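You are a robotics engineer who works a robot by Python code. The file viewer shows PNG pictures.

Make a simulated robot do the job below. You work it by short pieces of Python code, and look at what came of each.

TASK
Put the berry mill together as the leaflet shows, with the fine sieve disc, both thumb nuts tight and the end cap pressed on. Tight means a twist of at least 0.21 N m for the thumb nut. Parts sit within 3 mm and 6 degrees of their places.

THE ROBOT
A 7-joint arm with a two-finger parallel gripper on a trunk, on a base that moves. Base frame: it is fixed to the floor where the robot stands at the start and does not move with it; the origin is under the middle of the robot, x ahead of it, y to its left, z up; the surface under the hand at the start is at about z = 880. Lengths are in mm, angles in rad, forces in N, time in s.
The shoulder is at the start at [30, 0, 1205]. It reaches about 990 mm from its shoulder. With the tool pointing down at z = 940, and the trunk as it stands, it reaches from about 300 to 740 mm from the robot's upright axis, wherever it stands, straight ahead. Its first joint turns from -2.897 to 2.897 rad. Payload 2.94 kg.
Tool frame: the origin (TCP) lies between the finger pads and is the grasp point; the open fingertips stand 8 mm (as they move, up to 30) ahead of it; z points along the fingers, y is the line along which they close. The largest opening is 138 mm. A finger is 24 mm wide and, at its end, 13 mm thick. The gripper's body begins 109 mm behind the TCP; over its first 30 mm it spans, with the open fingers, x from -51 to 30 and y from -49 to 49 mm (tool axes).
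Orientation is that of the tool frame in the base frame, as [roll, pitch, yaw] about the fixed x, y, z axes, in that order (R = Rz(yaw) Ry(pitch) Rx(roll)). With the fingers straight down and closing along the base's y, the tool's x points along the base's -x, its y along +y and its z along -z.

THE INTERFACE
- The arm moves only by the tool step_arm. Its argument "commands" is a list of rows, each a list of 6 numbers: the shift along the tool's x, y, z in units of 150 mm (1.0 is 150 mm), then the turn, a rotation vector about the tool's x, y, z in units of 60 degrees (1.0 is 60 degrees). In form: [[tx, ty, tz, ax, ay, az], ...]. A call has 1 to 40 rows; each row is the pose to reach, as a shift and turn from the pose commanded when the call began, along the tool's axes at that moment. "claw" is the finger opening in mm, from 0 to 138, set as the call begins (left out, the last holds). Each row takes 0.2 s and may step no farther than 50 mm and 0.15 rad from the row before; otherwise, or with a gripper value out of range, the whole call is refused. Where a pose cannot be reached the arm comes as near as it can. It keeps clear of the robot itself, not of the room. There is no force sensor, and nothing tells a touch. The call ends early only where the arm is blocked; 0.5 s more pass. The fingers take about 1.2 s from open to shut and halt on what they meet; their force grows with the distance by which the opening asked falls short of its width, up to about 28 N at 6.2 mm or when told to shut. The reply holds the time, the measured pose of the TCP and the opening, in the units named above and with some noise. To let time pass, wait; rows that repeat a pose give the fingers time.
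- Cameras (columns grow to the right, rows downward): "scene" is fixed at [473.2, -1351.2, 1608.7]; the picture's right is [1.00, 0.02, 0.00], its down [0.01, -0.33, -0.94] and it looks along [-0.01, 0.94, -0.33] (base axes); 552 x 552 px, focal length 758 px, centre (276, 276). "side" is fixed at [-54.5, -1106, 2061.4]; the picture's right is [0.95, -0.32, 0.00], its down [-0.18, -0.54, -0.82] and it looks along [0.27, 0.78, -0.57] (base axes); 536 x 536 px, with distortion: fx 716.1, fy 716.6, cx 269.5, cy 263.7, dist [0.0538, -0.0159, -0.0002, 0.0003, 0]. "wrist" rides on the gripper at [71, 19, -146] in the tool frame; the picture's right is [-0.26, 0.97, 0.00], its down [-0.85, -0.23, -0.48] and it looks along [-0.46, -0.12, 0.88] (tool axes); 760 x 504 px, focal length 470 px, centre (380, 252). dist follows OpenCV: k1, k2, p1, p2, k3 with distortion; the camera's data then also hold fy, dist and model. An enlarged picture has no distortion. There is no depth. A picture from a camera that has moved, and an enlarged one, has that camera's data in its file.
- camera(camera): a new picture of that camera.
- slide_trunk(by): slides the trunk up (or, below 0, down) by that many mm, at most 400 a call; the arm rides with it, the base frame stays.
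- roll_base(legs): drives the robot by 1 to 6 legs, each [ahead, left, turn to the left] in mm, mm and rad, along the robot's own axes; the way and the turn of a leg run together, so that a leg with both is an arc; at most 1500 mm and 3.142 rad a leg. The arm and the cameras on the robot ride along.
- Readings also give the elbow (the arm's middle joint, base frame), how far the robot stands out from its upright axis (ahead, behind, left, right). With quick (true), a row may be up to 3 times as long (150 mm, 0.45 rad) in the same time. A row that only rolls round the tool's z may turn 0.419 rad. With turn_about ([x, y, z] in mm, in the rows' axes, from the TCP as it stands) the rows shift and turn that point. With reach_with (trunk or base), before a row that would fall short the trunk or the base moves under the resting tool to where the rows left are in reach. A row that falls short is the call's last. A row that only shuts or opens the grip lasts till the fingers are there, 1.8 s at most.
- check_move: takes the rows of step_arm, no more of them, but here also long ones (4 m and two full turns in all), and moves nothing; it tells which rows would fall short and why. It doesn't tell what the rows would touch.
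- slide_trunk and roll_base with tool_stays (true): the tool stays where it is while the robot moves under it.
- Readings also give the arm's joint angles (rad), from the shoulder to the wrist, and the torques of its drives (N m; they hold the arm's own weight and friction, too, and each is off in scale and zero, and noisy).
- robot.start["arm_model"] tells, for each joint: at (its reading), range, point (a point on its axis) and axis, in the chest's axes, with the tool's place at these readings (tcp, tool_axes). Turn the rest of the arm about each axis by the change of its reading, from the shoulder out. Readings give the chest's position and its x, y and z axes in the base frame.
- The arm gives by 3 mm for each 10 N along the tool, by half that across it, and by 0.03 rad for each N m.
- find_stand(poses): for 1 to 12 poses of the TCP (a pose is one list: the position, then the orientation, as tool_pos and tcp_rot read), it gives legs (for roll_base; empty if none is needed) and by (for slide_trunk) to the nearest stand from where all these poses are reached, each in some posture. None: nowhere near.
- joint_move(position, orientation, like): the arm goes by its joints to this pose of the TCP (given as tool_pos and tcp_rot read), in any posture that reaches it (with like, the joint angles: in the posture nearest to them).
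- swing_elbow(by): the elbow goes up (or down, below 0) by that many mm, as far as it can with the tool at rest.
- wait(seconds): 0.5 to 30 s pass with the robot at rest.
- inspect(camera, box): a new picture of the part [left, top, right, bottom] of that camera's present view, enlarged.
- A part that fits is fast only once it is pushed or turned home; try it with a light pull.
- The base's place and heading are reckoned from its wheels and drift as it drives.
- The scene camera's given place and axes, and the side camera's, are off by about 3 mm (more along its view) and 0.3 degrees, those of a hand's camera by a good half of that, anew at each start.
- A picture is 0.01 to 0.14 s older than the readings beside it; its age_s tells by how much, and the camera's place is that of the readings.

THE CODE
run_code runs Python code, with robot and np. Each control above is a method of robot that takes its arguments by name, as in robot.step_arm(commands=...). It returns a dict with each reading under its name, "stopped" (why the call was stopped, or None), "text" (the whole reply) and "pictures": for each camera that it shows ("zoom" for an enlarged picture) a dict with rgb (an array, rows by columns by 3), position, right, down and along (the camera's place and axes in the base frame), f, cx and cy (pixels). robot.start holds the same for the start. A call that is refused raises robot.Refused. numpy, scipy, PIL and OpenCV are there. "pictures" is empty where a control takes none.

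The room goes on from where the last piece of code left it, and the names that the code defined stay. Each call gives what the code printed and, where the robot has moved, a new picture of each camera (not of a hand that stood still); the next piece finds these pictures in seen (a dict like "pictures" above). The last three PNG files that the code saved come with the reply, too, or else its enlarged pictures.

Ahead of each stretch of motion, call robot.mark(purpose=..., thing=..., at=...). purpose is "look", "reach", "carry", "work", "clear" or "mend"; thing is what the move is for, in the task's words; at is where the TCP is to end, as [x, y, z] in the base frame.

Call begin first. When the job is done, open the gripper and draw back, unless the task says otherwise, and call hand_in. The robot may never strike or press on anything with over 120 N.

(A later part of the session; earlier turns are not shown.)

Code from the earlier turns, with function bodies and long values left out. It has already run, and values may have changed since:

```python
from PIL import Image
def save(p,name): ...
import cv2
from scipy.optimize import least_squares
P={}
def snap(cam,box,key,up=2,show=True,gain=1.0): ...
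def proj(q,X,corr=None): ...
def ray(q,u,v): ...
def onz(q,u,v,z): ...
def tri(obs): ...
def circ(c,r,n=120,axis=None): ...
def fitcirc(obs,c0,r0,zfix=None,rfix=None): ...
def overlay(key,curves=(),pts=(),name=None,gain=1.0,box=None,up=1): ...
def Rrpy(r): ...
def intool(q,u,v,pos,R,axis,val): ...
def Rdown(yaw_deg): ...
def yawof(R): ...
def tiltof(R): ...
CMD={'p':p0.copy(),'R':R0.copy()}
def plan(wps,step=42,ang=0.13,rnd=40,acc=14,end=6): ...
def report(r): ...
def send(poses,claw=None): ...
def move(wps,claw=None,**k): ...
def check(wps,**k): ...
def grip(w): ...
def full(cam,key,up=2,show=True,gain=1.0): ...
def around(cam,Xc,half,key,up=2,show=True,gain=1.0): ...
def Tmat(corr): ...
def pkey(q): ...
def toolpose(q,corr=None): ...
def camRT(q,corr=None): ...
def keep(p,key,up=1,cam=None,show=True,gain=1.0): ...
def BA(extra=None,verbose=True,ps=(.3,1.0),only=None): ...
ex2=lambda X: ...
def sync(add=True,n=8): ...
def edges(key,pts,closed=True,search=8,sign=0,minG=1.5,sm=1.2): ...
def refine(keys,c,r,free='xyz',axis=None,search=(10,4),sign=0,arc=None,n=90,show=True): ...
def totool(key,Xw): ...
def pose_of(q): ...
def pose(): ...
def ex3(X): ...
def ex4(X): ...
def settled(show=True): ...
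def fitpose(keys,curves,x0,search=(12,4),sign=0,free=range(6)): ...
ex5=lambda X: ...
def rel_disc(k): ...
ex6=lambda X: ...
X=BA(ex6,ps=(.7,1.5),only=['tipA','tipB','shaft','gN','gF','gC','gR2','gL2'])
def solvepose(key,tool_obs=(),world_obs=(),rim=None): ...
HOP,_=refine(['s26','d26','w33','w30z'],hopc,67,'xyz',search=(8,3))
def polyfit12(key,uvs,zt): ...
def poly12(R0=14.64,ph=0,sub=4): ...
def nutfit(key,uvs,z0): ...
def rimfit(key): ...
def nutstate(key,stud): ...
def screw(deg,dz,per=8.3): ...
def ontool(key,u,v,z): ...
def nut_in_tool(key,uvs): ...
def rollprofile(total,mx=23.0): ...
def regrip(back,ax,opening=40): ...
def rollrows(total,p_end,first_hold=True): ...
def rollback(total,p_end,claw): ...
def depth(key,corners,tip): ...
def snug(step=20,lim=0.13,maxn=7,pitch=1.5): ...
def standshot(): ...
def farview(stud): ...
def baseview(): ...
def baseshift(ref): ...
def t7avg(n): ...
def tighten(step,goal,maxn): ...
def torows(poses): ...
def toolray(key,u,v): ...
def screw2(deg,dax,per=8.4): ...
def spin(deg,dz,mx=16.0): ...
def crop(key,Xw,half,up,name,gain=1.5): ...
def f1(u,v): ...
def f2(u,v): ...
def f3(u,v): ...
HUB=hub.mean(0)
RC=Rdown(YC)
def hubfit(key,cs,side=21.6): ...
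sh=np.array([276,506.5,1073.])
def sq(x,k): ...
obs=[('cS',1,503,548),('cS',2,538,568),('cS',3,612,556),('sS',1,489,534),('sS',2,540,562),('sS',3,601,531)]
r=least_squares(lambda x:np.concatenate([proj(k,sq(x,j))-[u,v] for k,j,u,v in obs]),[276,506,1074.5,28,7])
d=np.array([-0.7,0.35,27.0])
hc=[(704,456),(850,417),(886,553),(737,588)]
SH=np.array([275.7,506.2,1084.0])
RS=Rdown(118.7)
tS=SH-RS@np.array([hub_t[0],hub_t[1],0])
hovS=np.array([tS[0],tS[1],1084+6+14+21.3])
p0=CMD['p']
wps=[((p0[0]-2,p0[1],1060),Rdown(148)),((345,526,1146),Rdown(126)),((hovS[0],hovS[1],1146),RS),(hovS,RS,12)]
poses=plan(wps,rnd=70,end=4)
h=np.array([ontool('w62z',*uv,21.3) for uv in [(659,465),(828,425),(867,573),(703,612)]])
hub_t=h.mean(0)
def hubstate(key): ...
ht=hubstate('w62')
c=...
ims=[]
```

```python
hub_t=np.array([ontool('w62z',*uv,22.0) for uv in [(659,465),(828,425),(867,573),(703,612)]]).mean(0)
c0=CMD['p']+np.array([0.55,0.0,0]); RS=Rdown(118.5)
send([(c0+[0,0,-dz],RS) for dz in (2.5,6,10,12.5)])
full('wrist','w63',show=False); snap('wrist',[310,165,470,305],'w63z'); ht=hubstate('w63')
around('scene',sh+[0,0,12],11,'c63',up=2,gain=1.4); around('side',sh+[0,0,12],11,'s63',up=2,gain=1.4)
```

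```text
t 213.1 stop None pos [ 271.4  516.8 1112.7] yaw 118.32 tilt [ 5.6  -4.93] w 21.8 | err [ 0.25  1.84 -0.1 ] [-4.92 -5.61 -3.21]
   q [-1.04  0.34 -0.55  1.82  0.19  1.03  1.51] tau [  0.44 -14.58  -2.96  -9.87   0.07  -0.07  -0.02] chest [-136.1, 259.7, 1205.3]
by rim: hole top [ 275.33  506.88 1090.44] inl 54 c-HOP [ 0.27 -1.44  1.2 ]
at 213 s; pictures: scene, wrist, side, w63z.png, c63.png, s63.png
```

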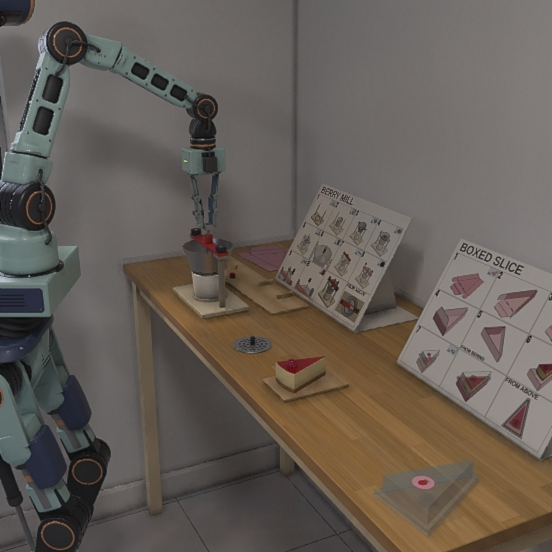

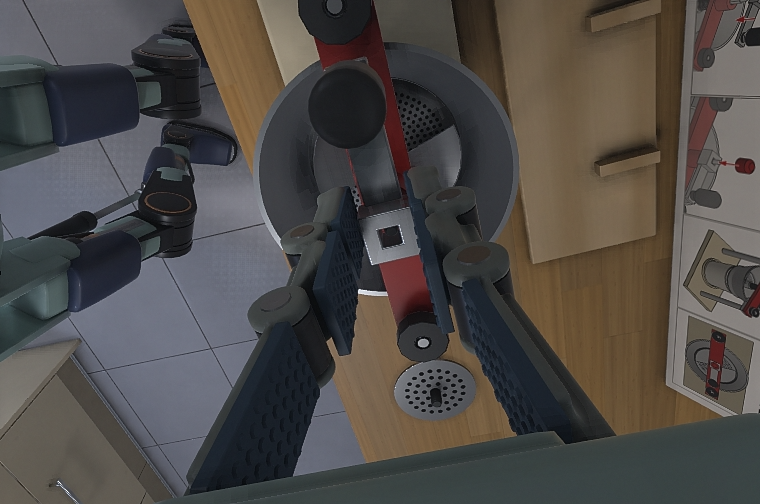

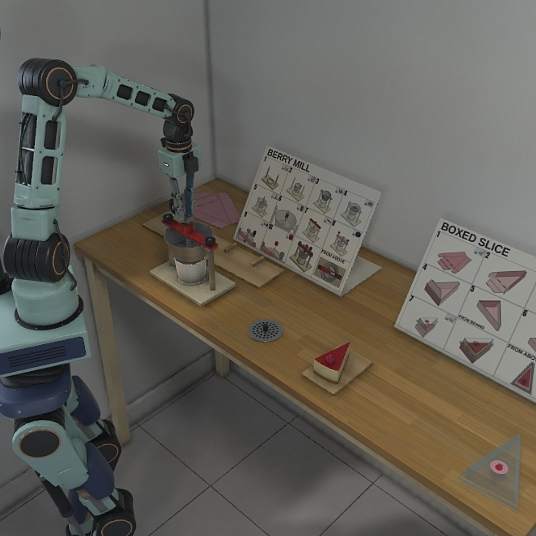

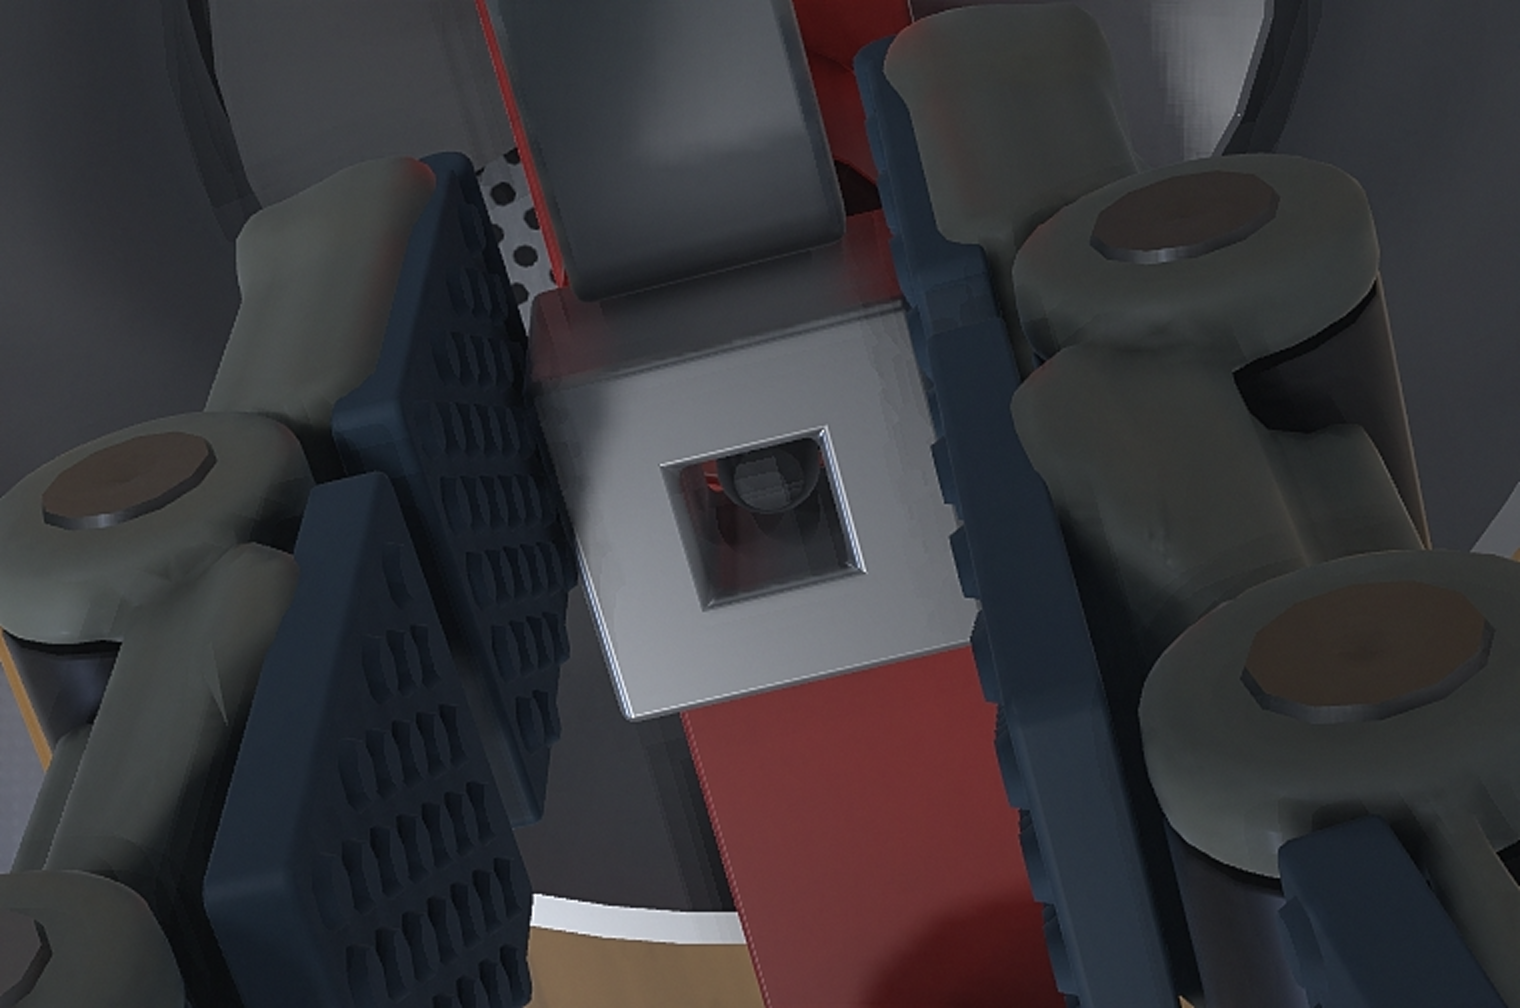

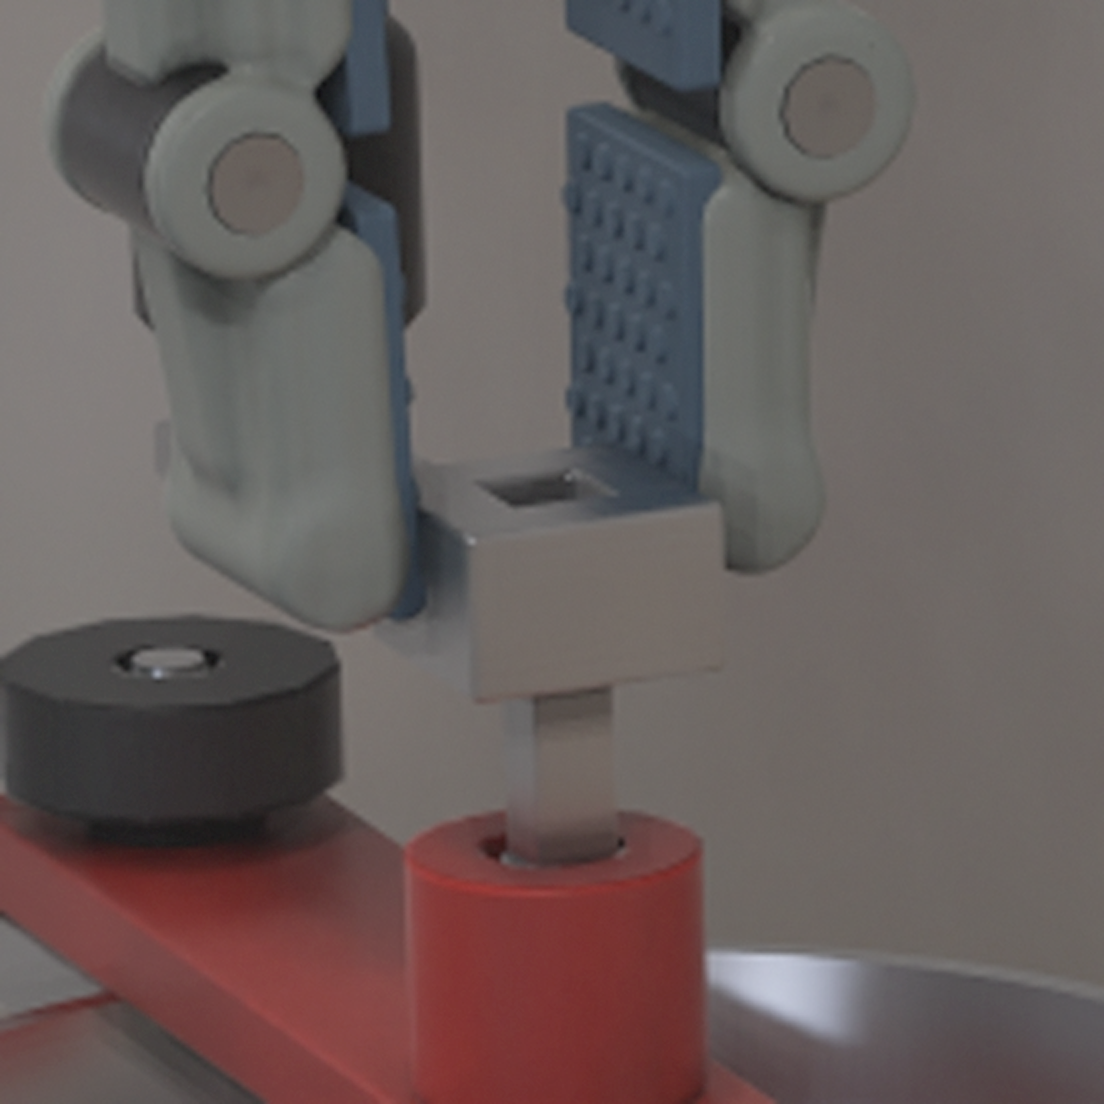

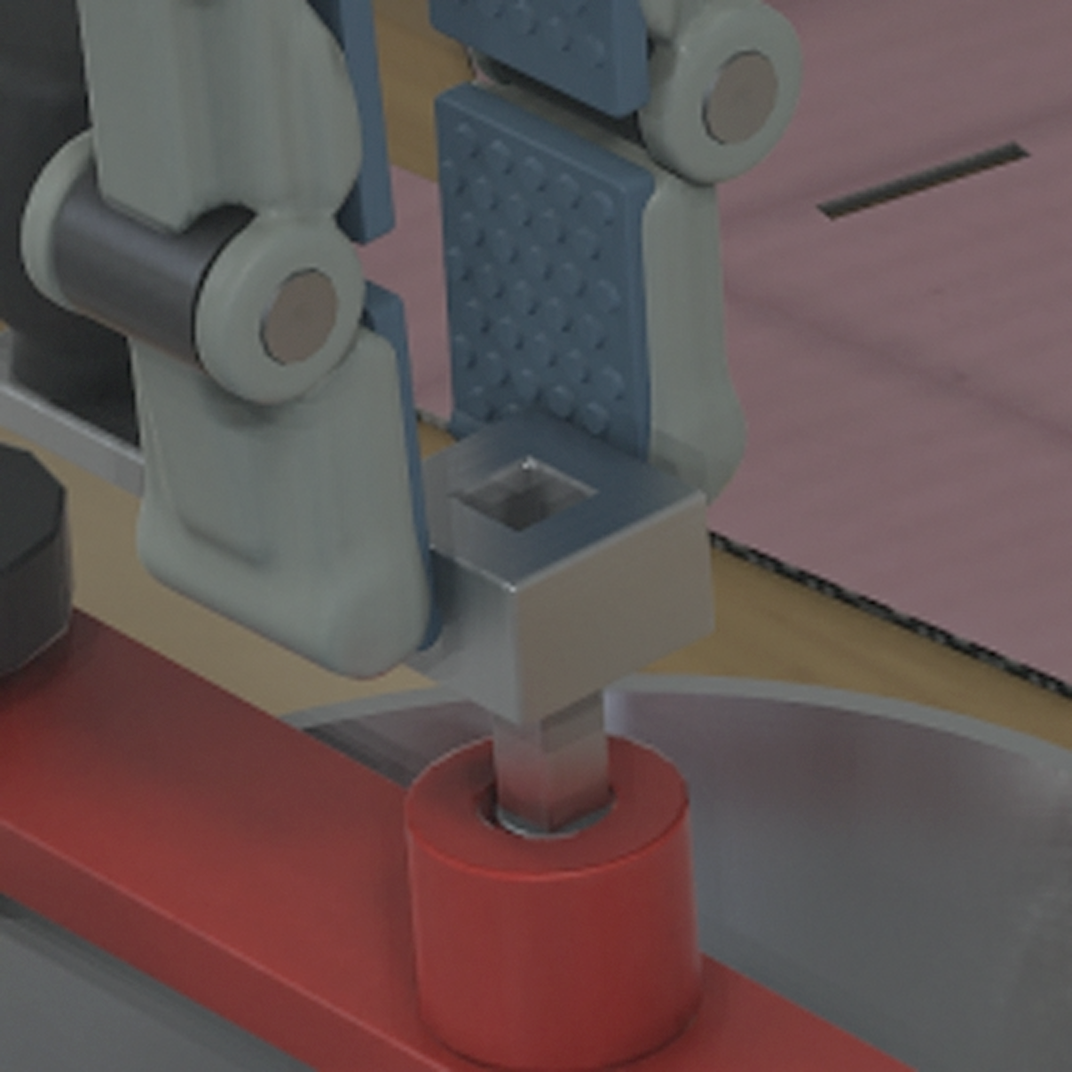

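```python
for dz in (6.0,6.5,7.0):
    o=ontool('w63z',769,478,22+dz)-hub_t; print(dz,o[:2],'world',(RS@np.r_[o[:2],0])[:2])
print('fixed hole top',tri([('c63',546,489),('s63',524,495)]))
```

```text
6.0 [-0.43  0.3 ] world [ 0.47 -0.24]
6.5 [-0.67  0.24] world [ 0.54 -0.47]
7.0 [-0.91  0.19] world [ 0.6  -0.71]
fixed hole top [ 275.23  506.92 1089.94]
at 213 s; pictures: none, as the robot has not moved
```

```python
c0=CMD['p']+np.array([0.3,-0.3,0])
r=send([(c0+[0,0,-dz],RS) for dz in (1,3,6)])
full('wrist','w64',show=False); ht=hubstate('w64')
if ht[2]<1085.3 and r['joint torques'][1]<-13.3:
    dz=ht[2]-13.8-1060.3; print('left',dz)
    c0=CMD['p'].copy(); r=send([(c0+[0,0,-f*(dz+0.3)],RS) for f in (.3,.65,.9,1)])
    full('wrist','w65',show=False); ht=hubstate('w65')
snap('wrist',[310,165,470,305],'w65z')
around('scene',sh+[0,0,0],11,'c65',up=2,gain=1.4); around('side',sh+[0,0,0],11,'s65',up=2,gain=1.4)
```

```text
t 214.0 stop None pos [ 272.   515.2 1105.5] yaw 118.32 tilt [ 5.6  -4.93] w 21.8 | err [ 0.55  0.54 -1.3 ] [-4.92 -5.61 -3.21]
   q [-1.04  0.35 -0.54  1.83  0.2   1.02  1.5 ] tau [  0.35 -15.03  -2.28  -9.06   0.04  -0.22   0.01] chest [-136.0, 259.7, 1205.3]
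by rim: hole top [ 275.6   506.82 1083.51] inl 54 c-HOP [ 0.28 -2.41  0.99]
left 9.413004304952437
t 214.9 stop None pos [ 271.   516.7 1097. ] yaw 118.32 tilt [ 5.6  -4.93] w 21.8 | err [-0.45  2.04 -0.09] [-4.92 -5.61 -3.21]
   q [-1.03  0.36 -0.53  1.84  0.21  0.99  1.5 ] tau [  0.56 -14.33  -2.26  -8.66   0.1   -0.33  -0.12] chest [-136.1, 259.6, 1205.3]
by rim: hole top [ 275.92  506.99 1074.7 ] inl 56 c-HOP [-0.23 -1.44  0.65]
at 215 s; pictures: scene, wrist, side, w65z.png, c65.png, s65.png
```

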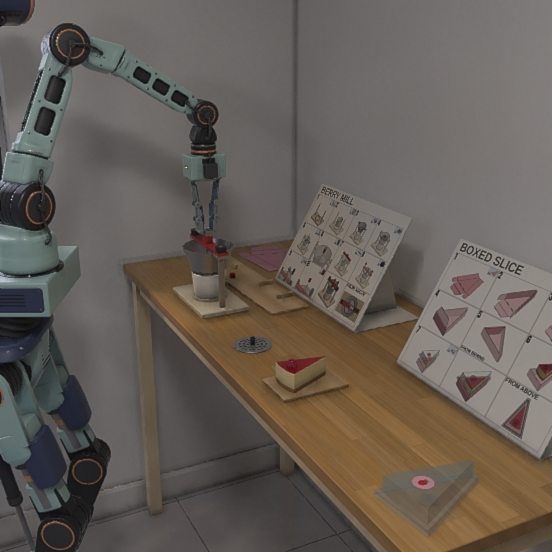

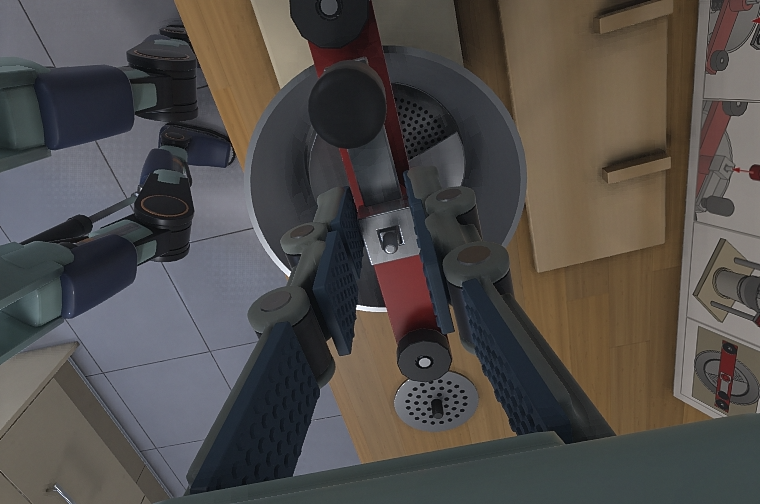

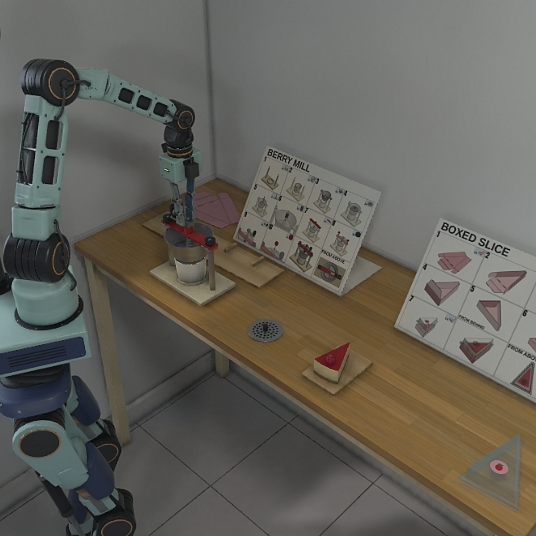

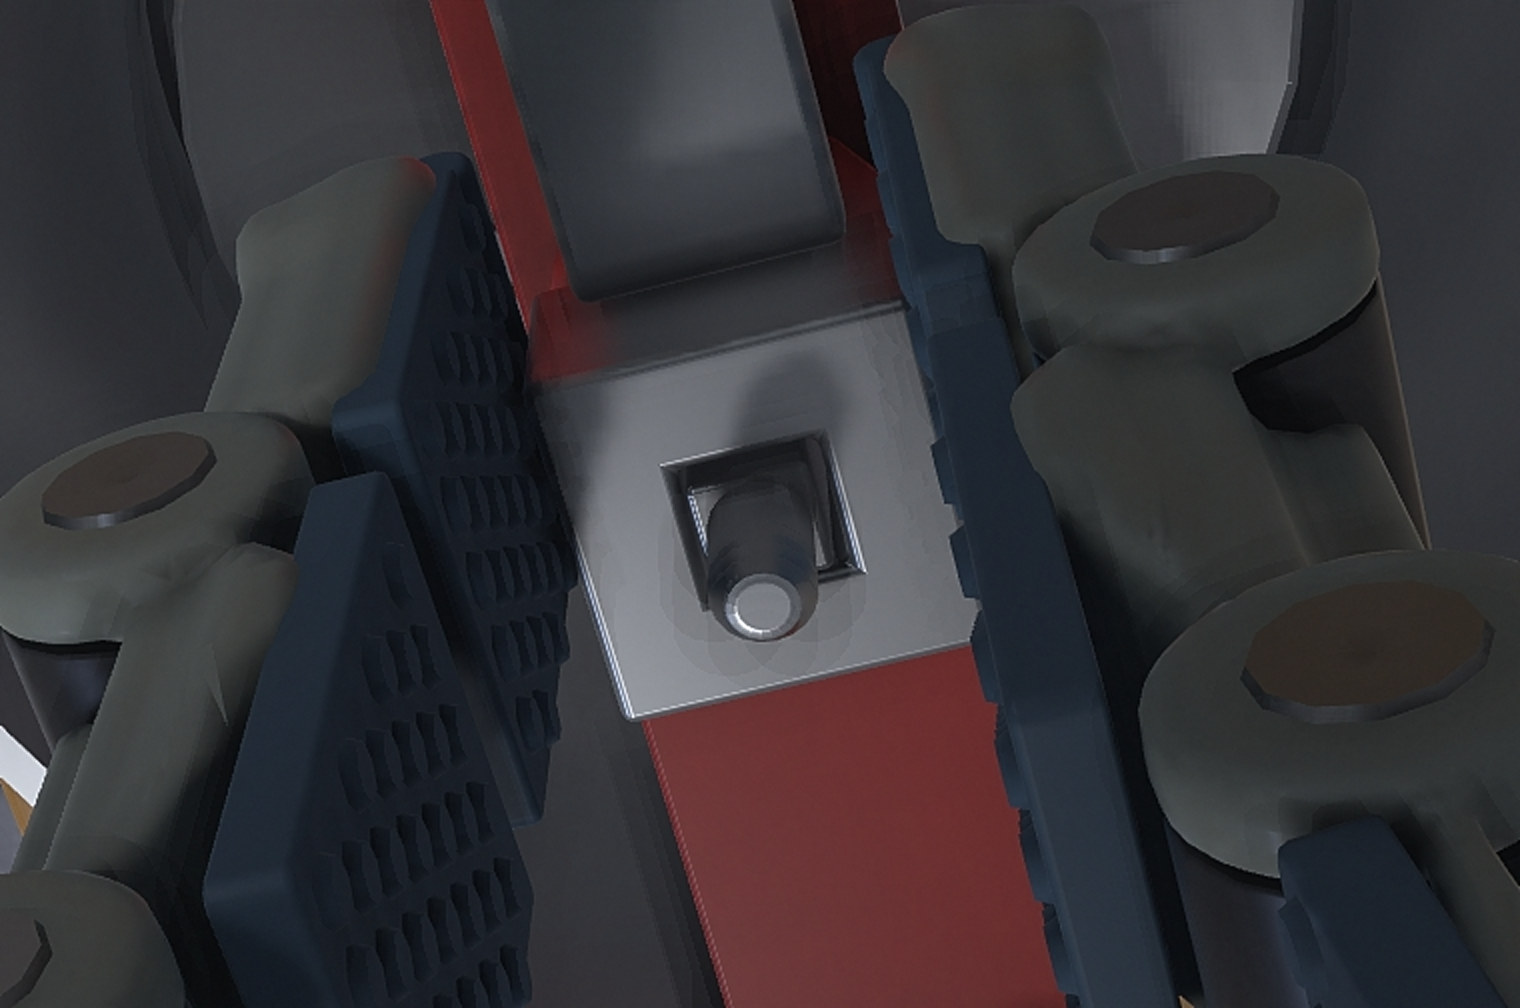

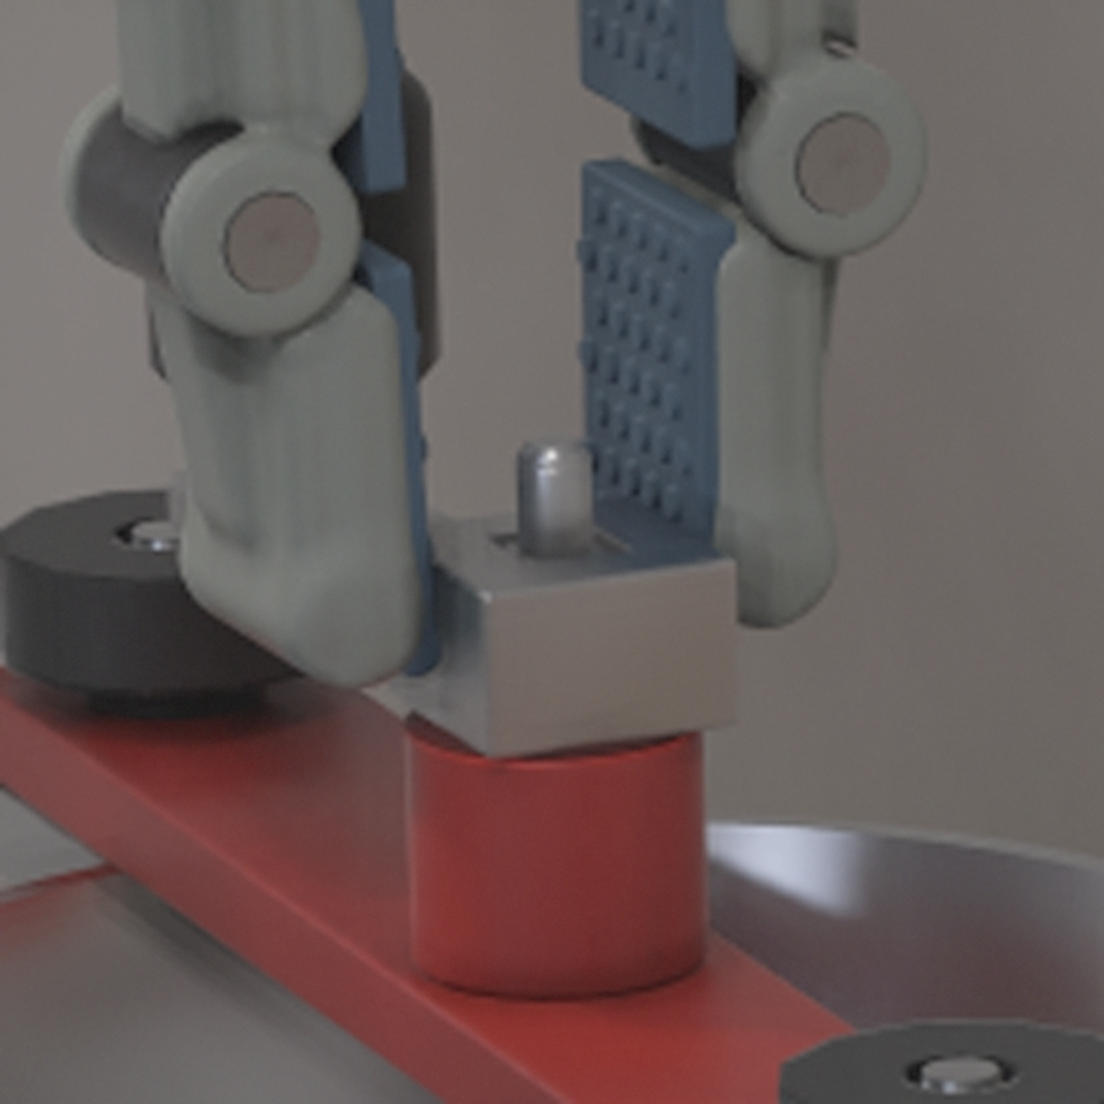

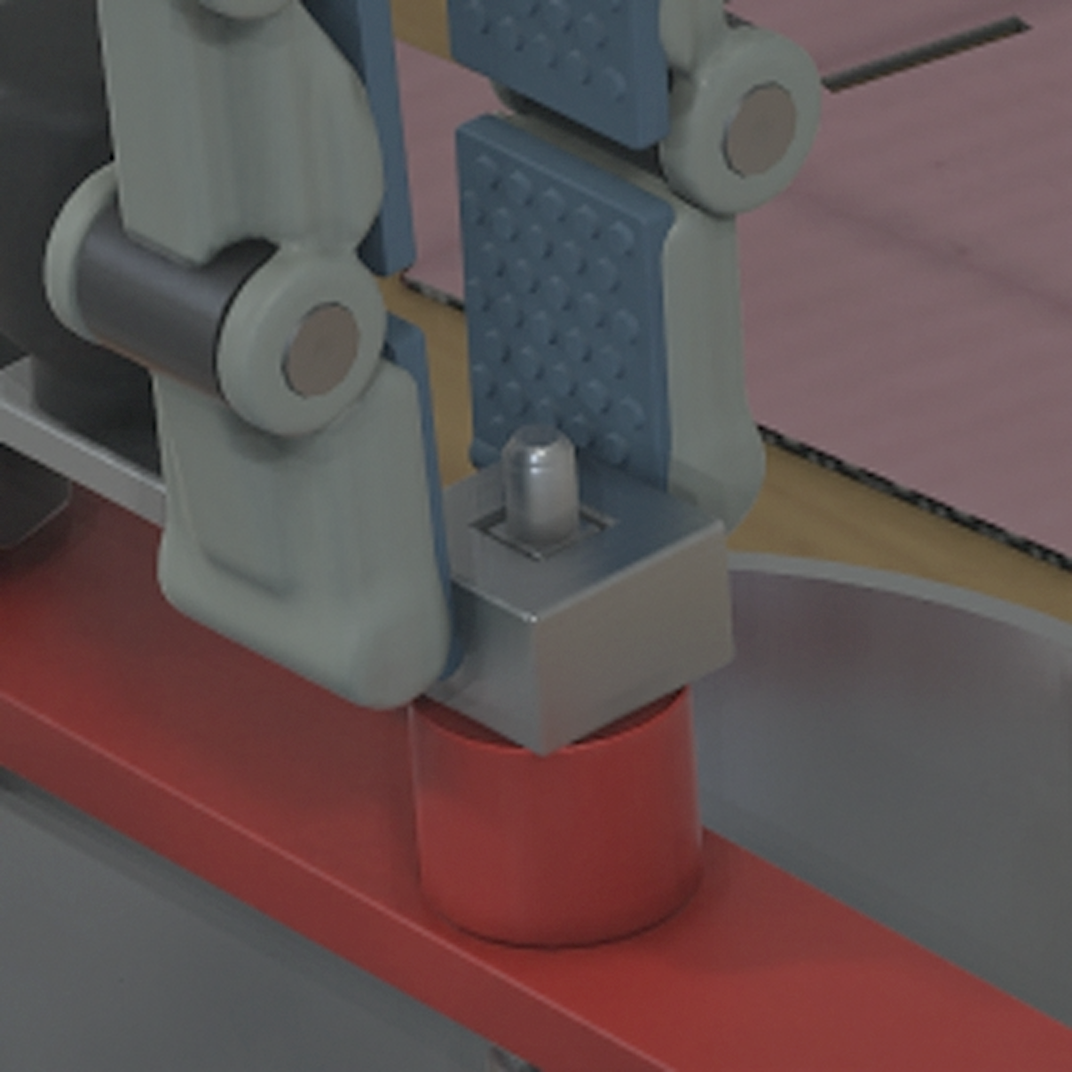

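```python
CP=np.array(X['cap']); ims=[]; off={}
for k in ['n2e','n2f','w50']:
    u,v=proj(k,CP); u,v=int(u),int(v); u=min(u,1520-60); off[k]=(u-60,v-60)
    im=P[k]['rgb'][v-60:v+60,u-60:u+60]; im=(255*(im/255.)**(1/1.6)).astype(np.uint8)
    ims.append(cv2.resize(im,None,fx=4,fy=4,interpolation=cv2.INTER_CUBIC))
Image.fromarray(np.hstack(ims)).save('cmp.png'); print(off,[ (proj(k,CP)-off[k])*4 for k in off])
around('scene',CP+[0,0,-6],7,'cK',up=1,gain=1.4); print(proj('cK',CP))
around('side',CP+[0,0,-6],7,'sK',up=1,gain=1.4); print(proj('sK',CP))
```

```text
{'n2e': (399, 347), 'n2f': (1041, 292), 'w50': (1400, 106)} [array([242.89, 241.9 ]), array([240.91, 243.98]), array([492.75, 241.17])]
[280.16 248.22]
[269.71 242.38]
at 215 s; pictures: cmp.png, cK.png, sK.png
```

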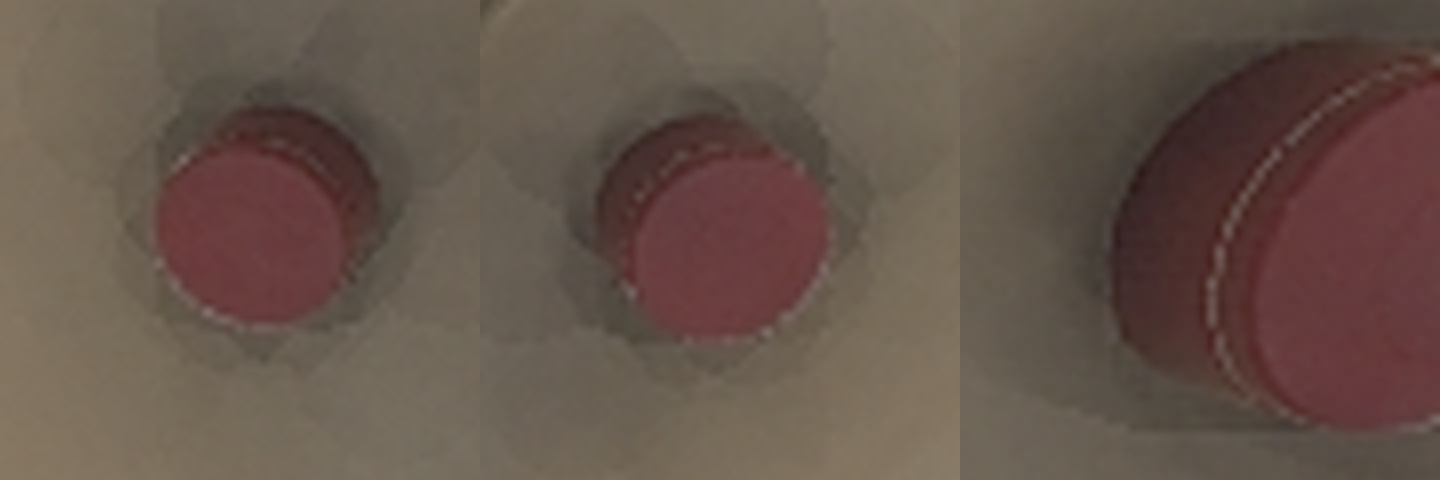

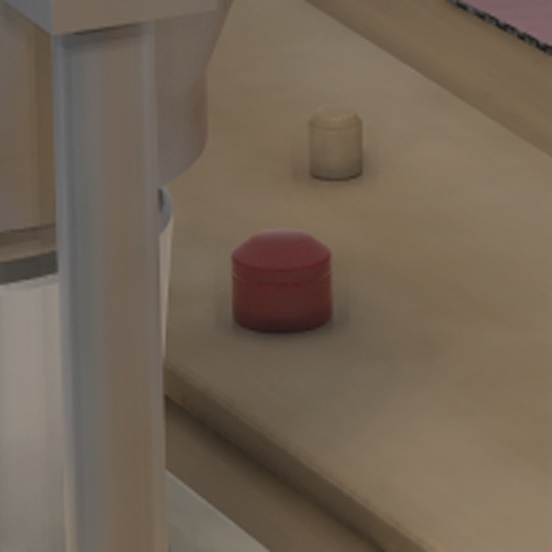

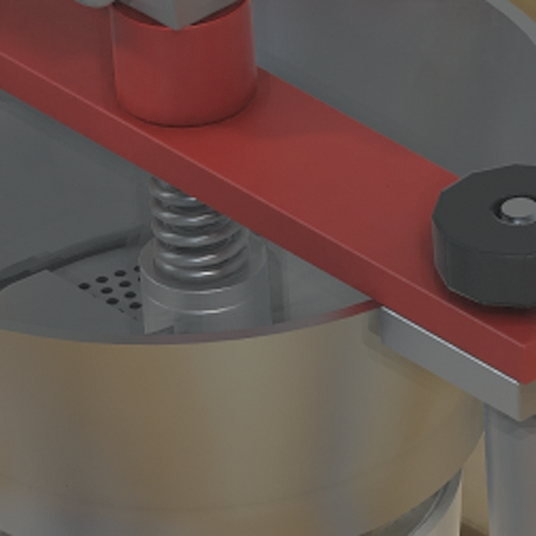

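```python
CT=tri([('n2e',off['n2e'][0]+251/4,off['n2e'][1]+237/4),('n2f',off['n2f'][0]+252/4,off['n2f'][1]+249/4),('cK',282,258)]); print('cap rim centre',CT)
print('bottom',[proj('cK',np.r_[CT[:2],z]) for z in (885,886,887)])
r=send([(CMD['p']+[0,0,-1.0],RS)])
p0=CMD['p'].copy(); hovK=np.array([CT[0],CT[1],900+31.3+18])
wps=[((p0[0],p0[1],1146),RS),((CT[0]-3,CT[1]-10,1146),RS),((CT[0],CT[1],1020),RS),(hovK,RS,22)]
poses=[(CMD['p'].copy(),CMD['R'].copy())]+plan(wps,rnd=45,end=5)
print(np.array([np.r_[p,yawof(R)] for p,R in poses]).round(0))
c=robot.check_move(commands=torows(poses))['text']; print(c)
if 'every row' in c:
    robot.mark(purpose='reach',thing='end cap',at=[float(CT[0]),float(CT[1]),919.5])
    send(poses,34); settled(); full('wrist','w70',show=False); around('wrist',CT,50,'w70z',up=2,gain=1.4)
    around('scene',CT+[0,0,15],10,'c70',up=2,gain=1.4); around('side',sh+dvec3*20 if 'dvec3' in globals() else sh+[-10,18,0],22,'s70',up=2,gain=1.4)
```

```text
cap rim centre [323.56 672.87 897.38]
bottom [array([284.86, 322.1 ]), array([284.74, 316.81]), array([284.62, 311.51])]
t 215.2 stop None pos [ 271.   516.7 1097. ] yaw 118.32 tilt [ 5.6  -4.93] w 21.8 | err [-0.45  2.04  0.91] [-4.92 -5.61 -3.21]
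   q [-1.03  0.36 -0.53  1.84  0.21  0.99  1.49] tau [  0.12 -13.68  -2.54  -8.06   0.07  -0.35  -0.12] chest [-136.2, 259.5, 1205.3]
[[ 271.  515. 1096.  119.]
 [ 271.  515. 1110.  119.]
 [ 272.  518. 1136.  119.]
 [ 283.  550. 1146.  119.]
 [ 296.  588. 1146.  119.]
 [ 308.  626. 1146.  119.]
 [ 319.  659. 1128.  119.]
 [ 322.  667. 1090.  119.]
 [ 323.  670. 1051.  119.]
 [ 323.  672. 1022.  119.]
 [ 324.  673. 1001.  119.]
 [ 324.  673.  980.  119.]
 [ 324.  673.  960.  119.]
 [ 324.  673.  949.  119.]]
every row is in reach
t 218.6 stop None pos [324.4 676.7 948.6] yaw 118.43 tilt [-2.68 -2.59] w 33.8 | err [ 0.84  3.83 -0.7 ] [-2.59  2.68 -1.22]
   q [-1.    0.92 -0.39  1.34  0.38  0.95  1.61] tau [ -0.34 -24.24  -3.71  -8.27   0.05  -0.26  -0.13] chest [-134.7, 259.8, 1205.0]
   settled [323.48 674.79 947.98] yaw 118.33 tilt [-0.49 -2.66] err [-0.08  1.93 -1.32] [-2.66  0.49 -2.89]
at 219 s; pictures: scene, wrist, side, w70z.png, c70.png, s70.png
```

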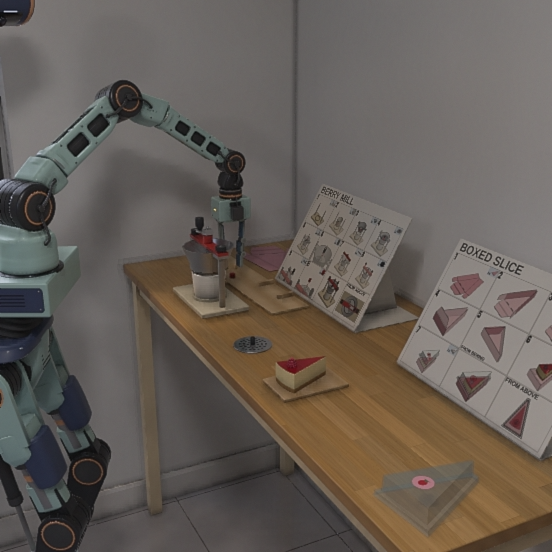

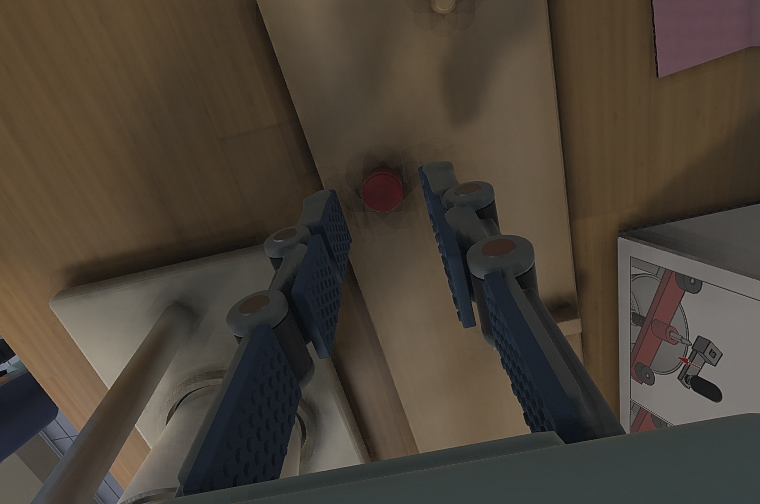

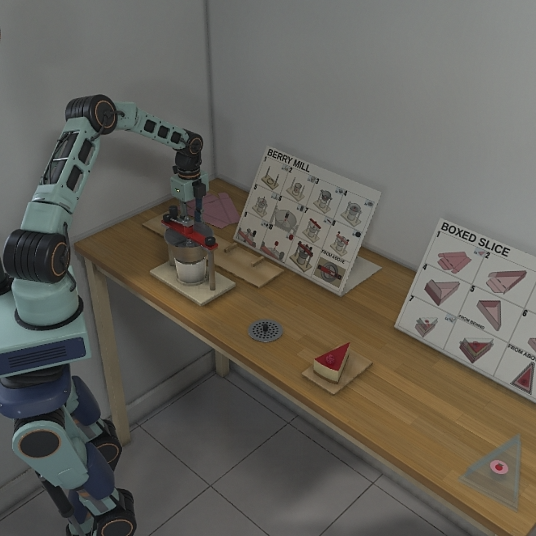

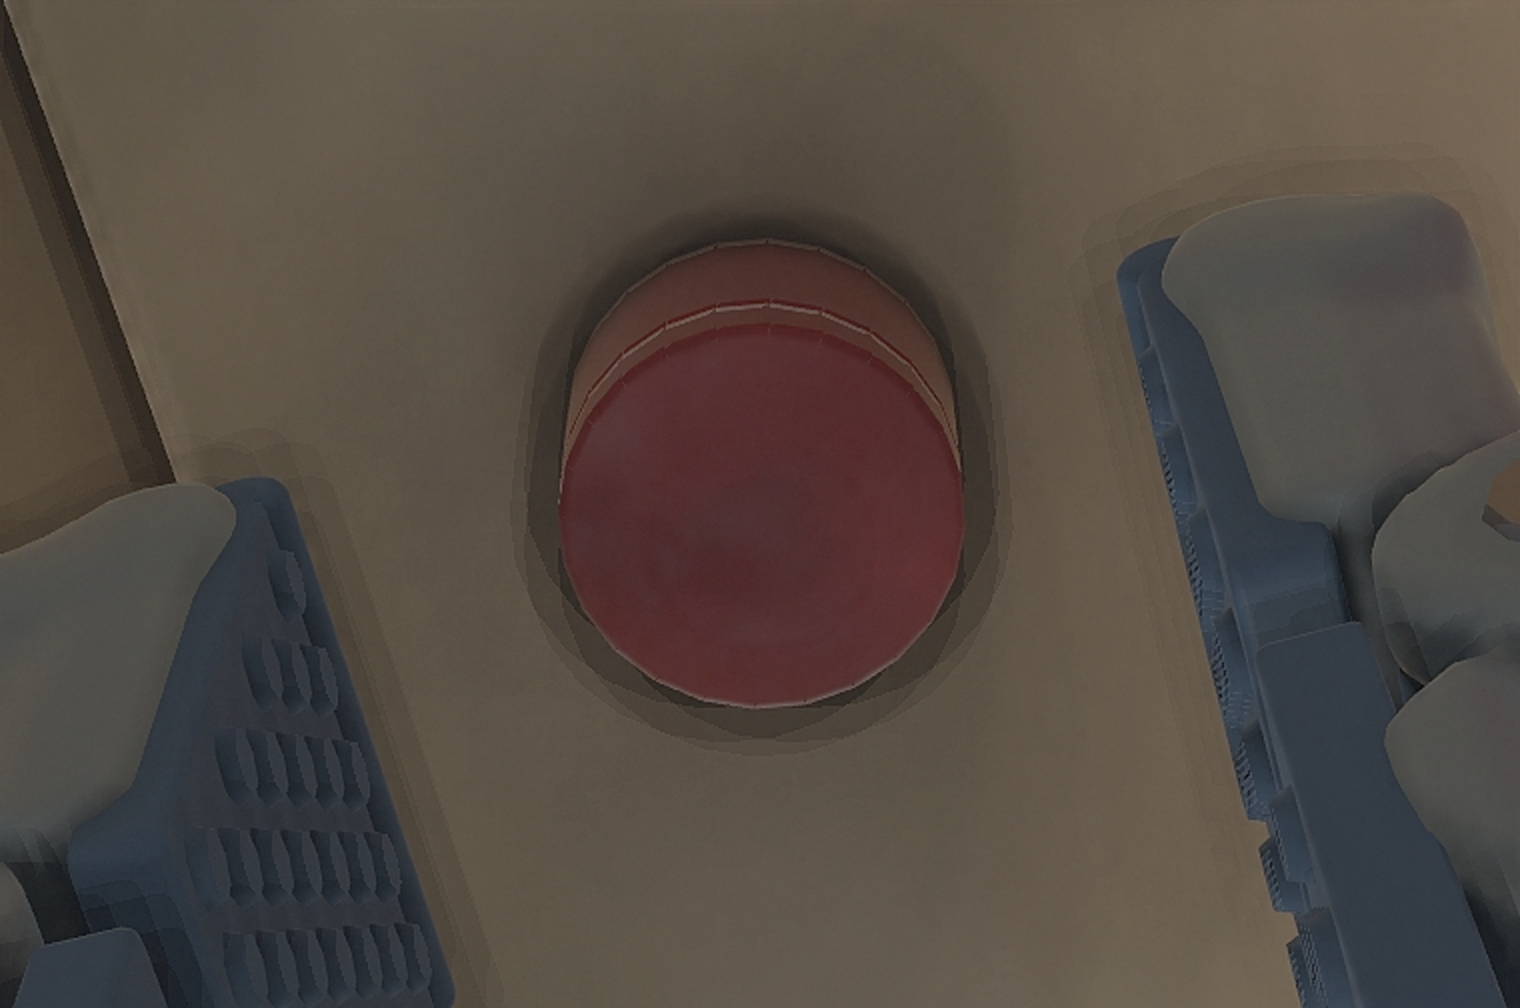

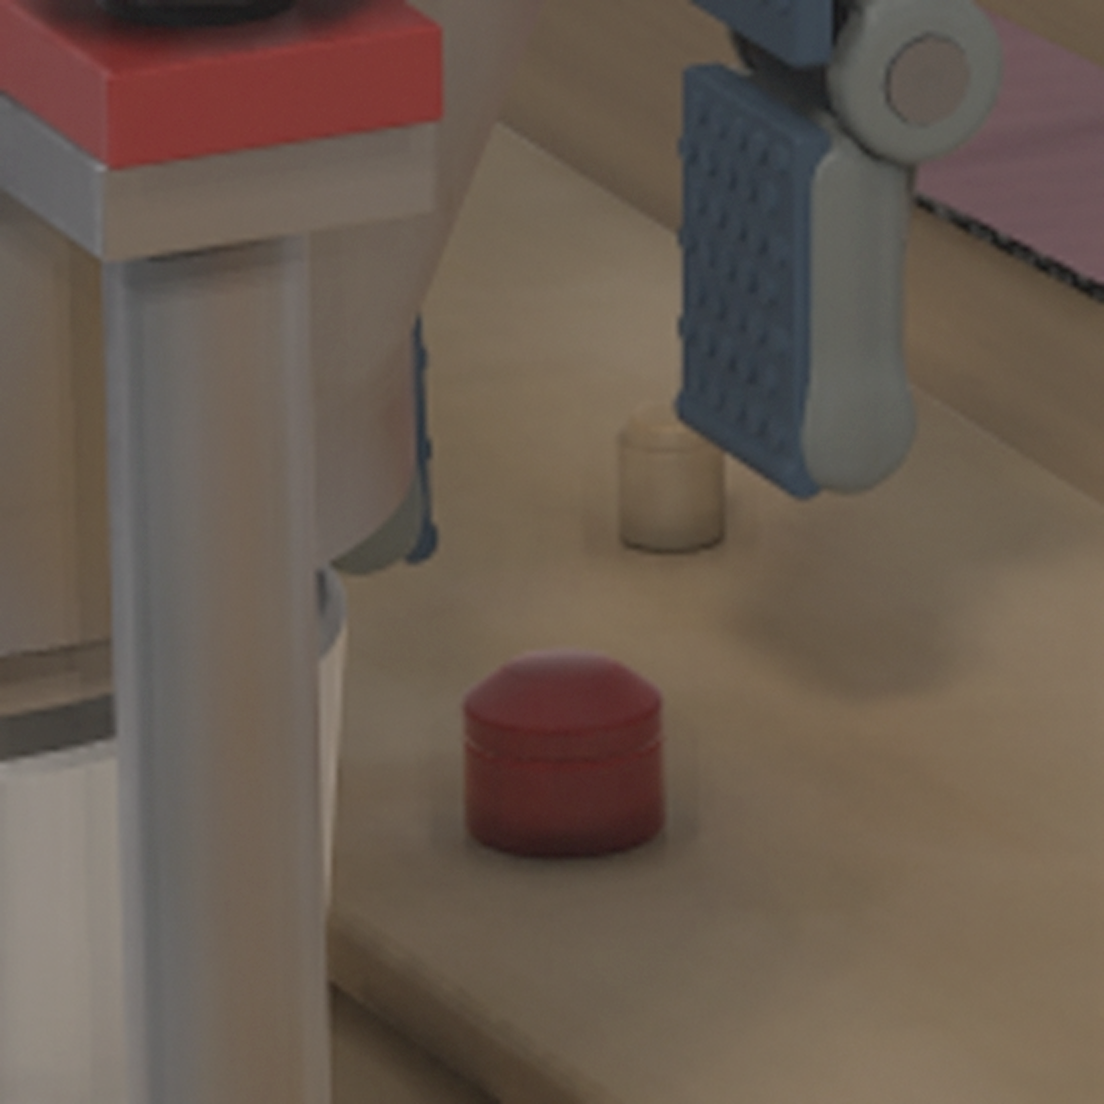

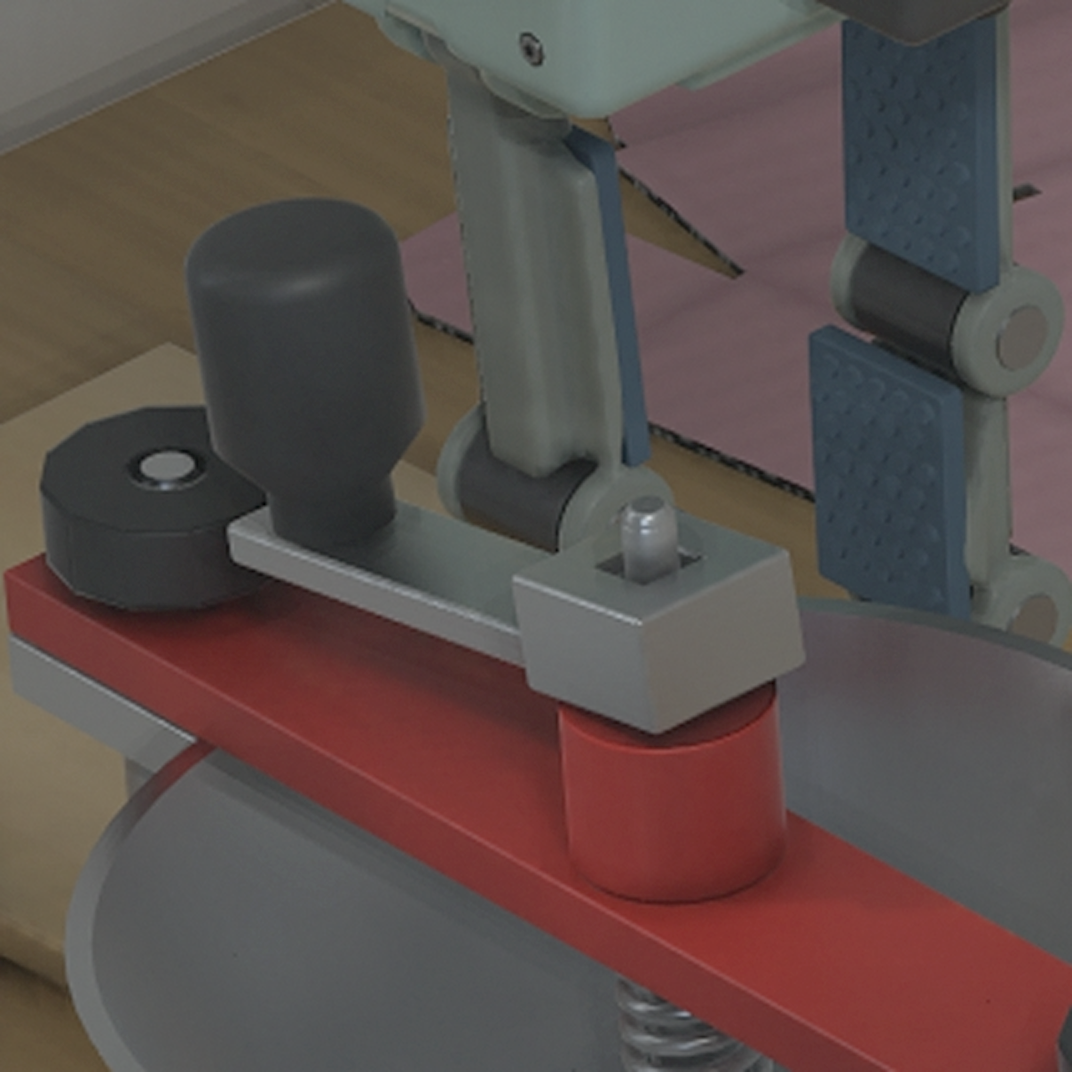

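```python
around('scene',sh+[-10,18,0],18,'c71',up=2,gain=1.5); around('scene',sh,9,'c72',up=2,gain=1.5); around('side',sh,9,'s72',up=2,gain=1.5)
pts=[(769,323),(666,343),(590,414),(559,510),(580,607),(656,680),(757,709),(858,684),(940,620),(965,530),(945,430),(872,352)]
def circ_in_tool(key,pts,r0):
    def res(x): return np.hypot(*(np.array([ontool(key,u,v,x[2]) for u,v in pts])[:,:2]-x[:2]).T)-r0
    r=least_squares(res,[0,0,30]); return r.x,np.sqrt(np.mean(r.fun**2))
for r0 in (8.9,9.0,9.1): print(r0,circ_in_tool('w70z',pts,r0))
print('tri',totool('w70z',tri([('w70z',762,514),('c70',563,706)])),tri([('w70z',762,514),('c70',563,706)]))
```

```text
8.9 (array([-1.03, -0.64, 46.64]), np.float64(0.08363964313006157))
9.0 (array([-1.85, -0.84, 48.8 ]), np.float64(0.08457941440118419))
9.1 (array([-2.67, -1.05, 50.97]), np.float64(0.0855191856723087))
tri [-2.14 -1.14 50.48] [323.47 672.24 897.51]
at 219 s; pictures: c71.png, c72.png, s72.png
```

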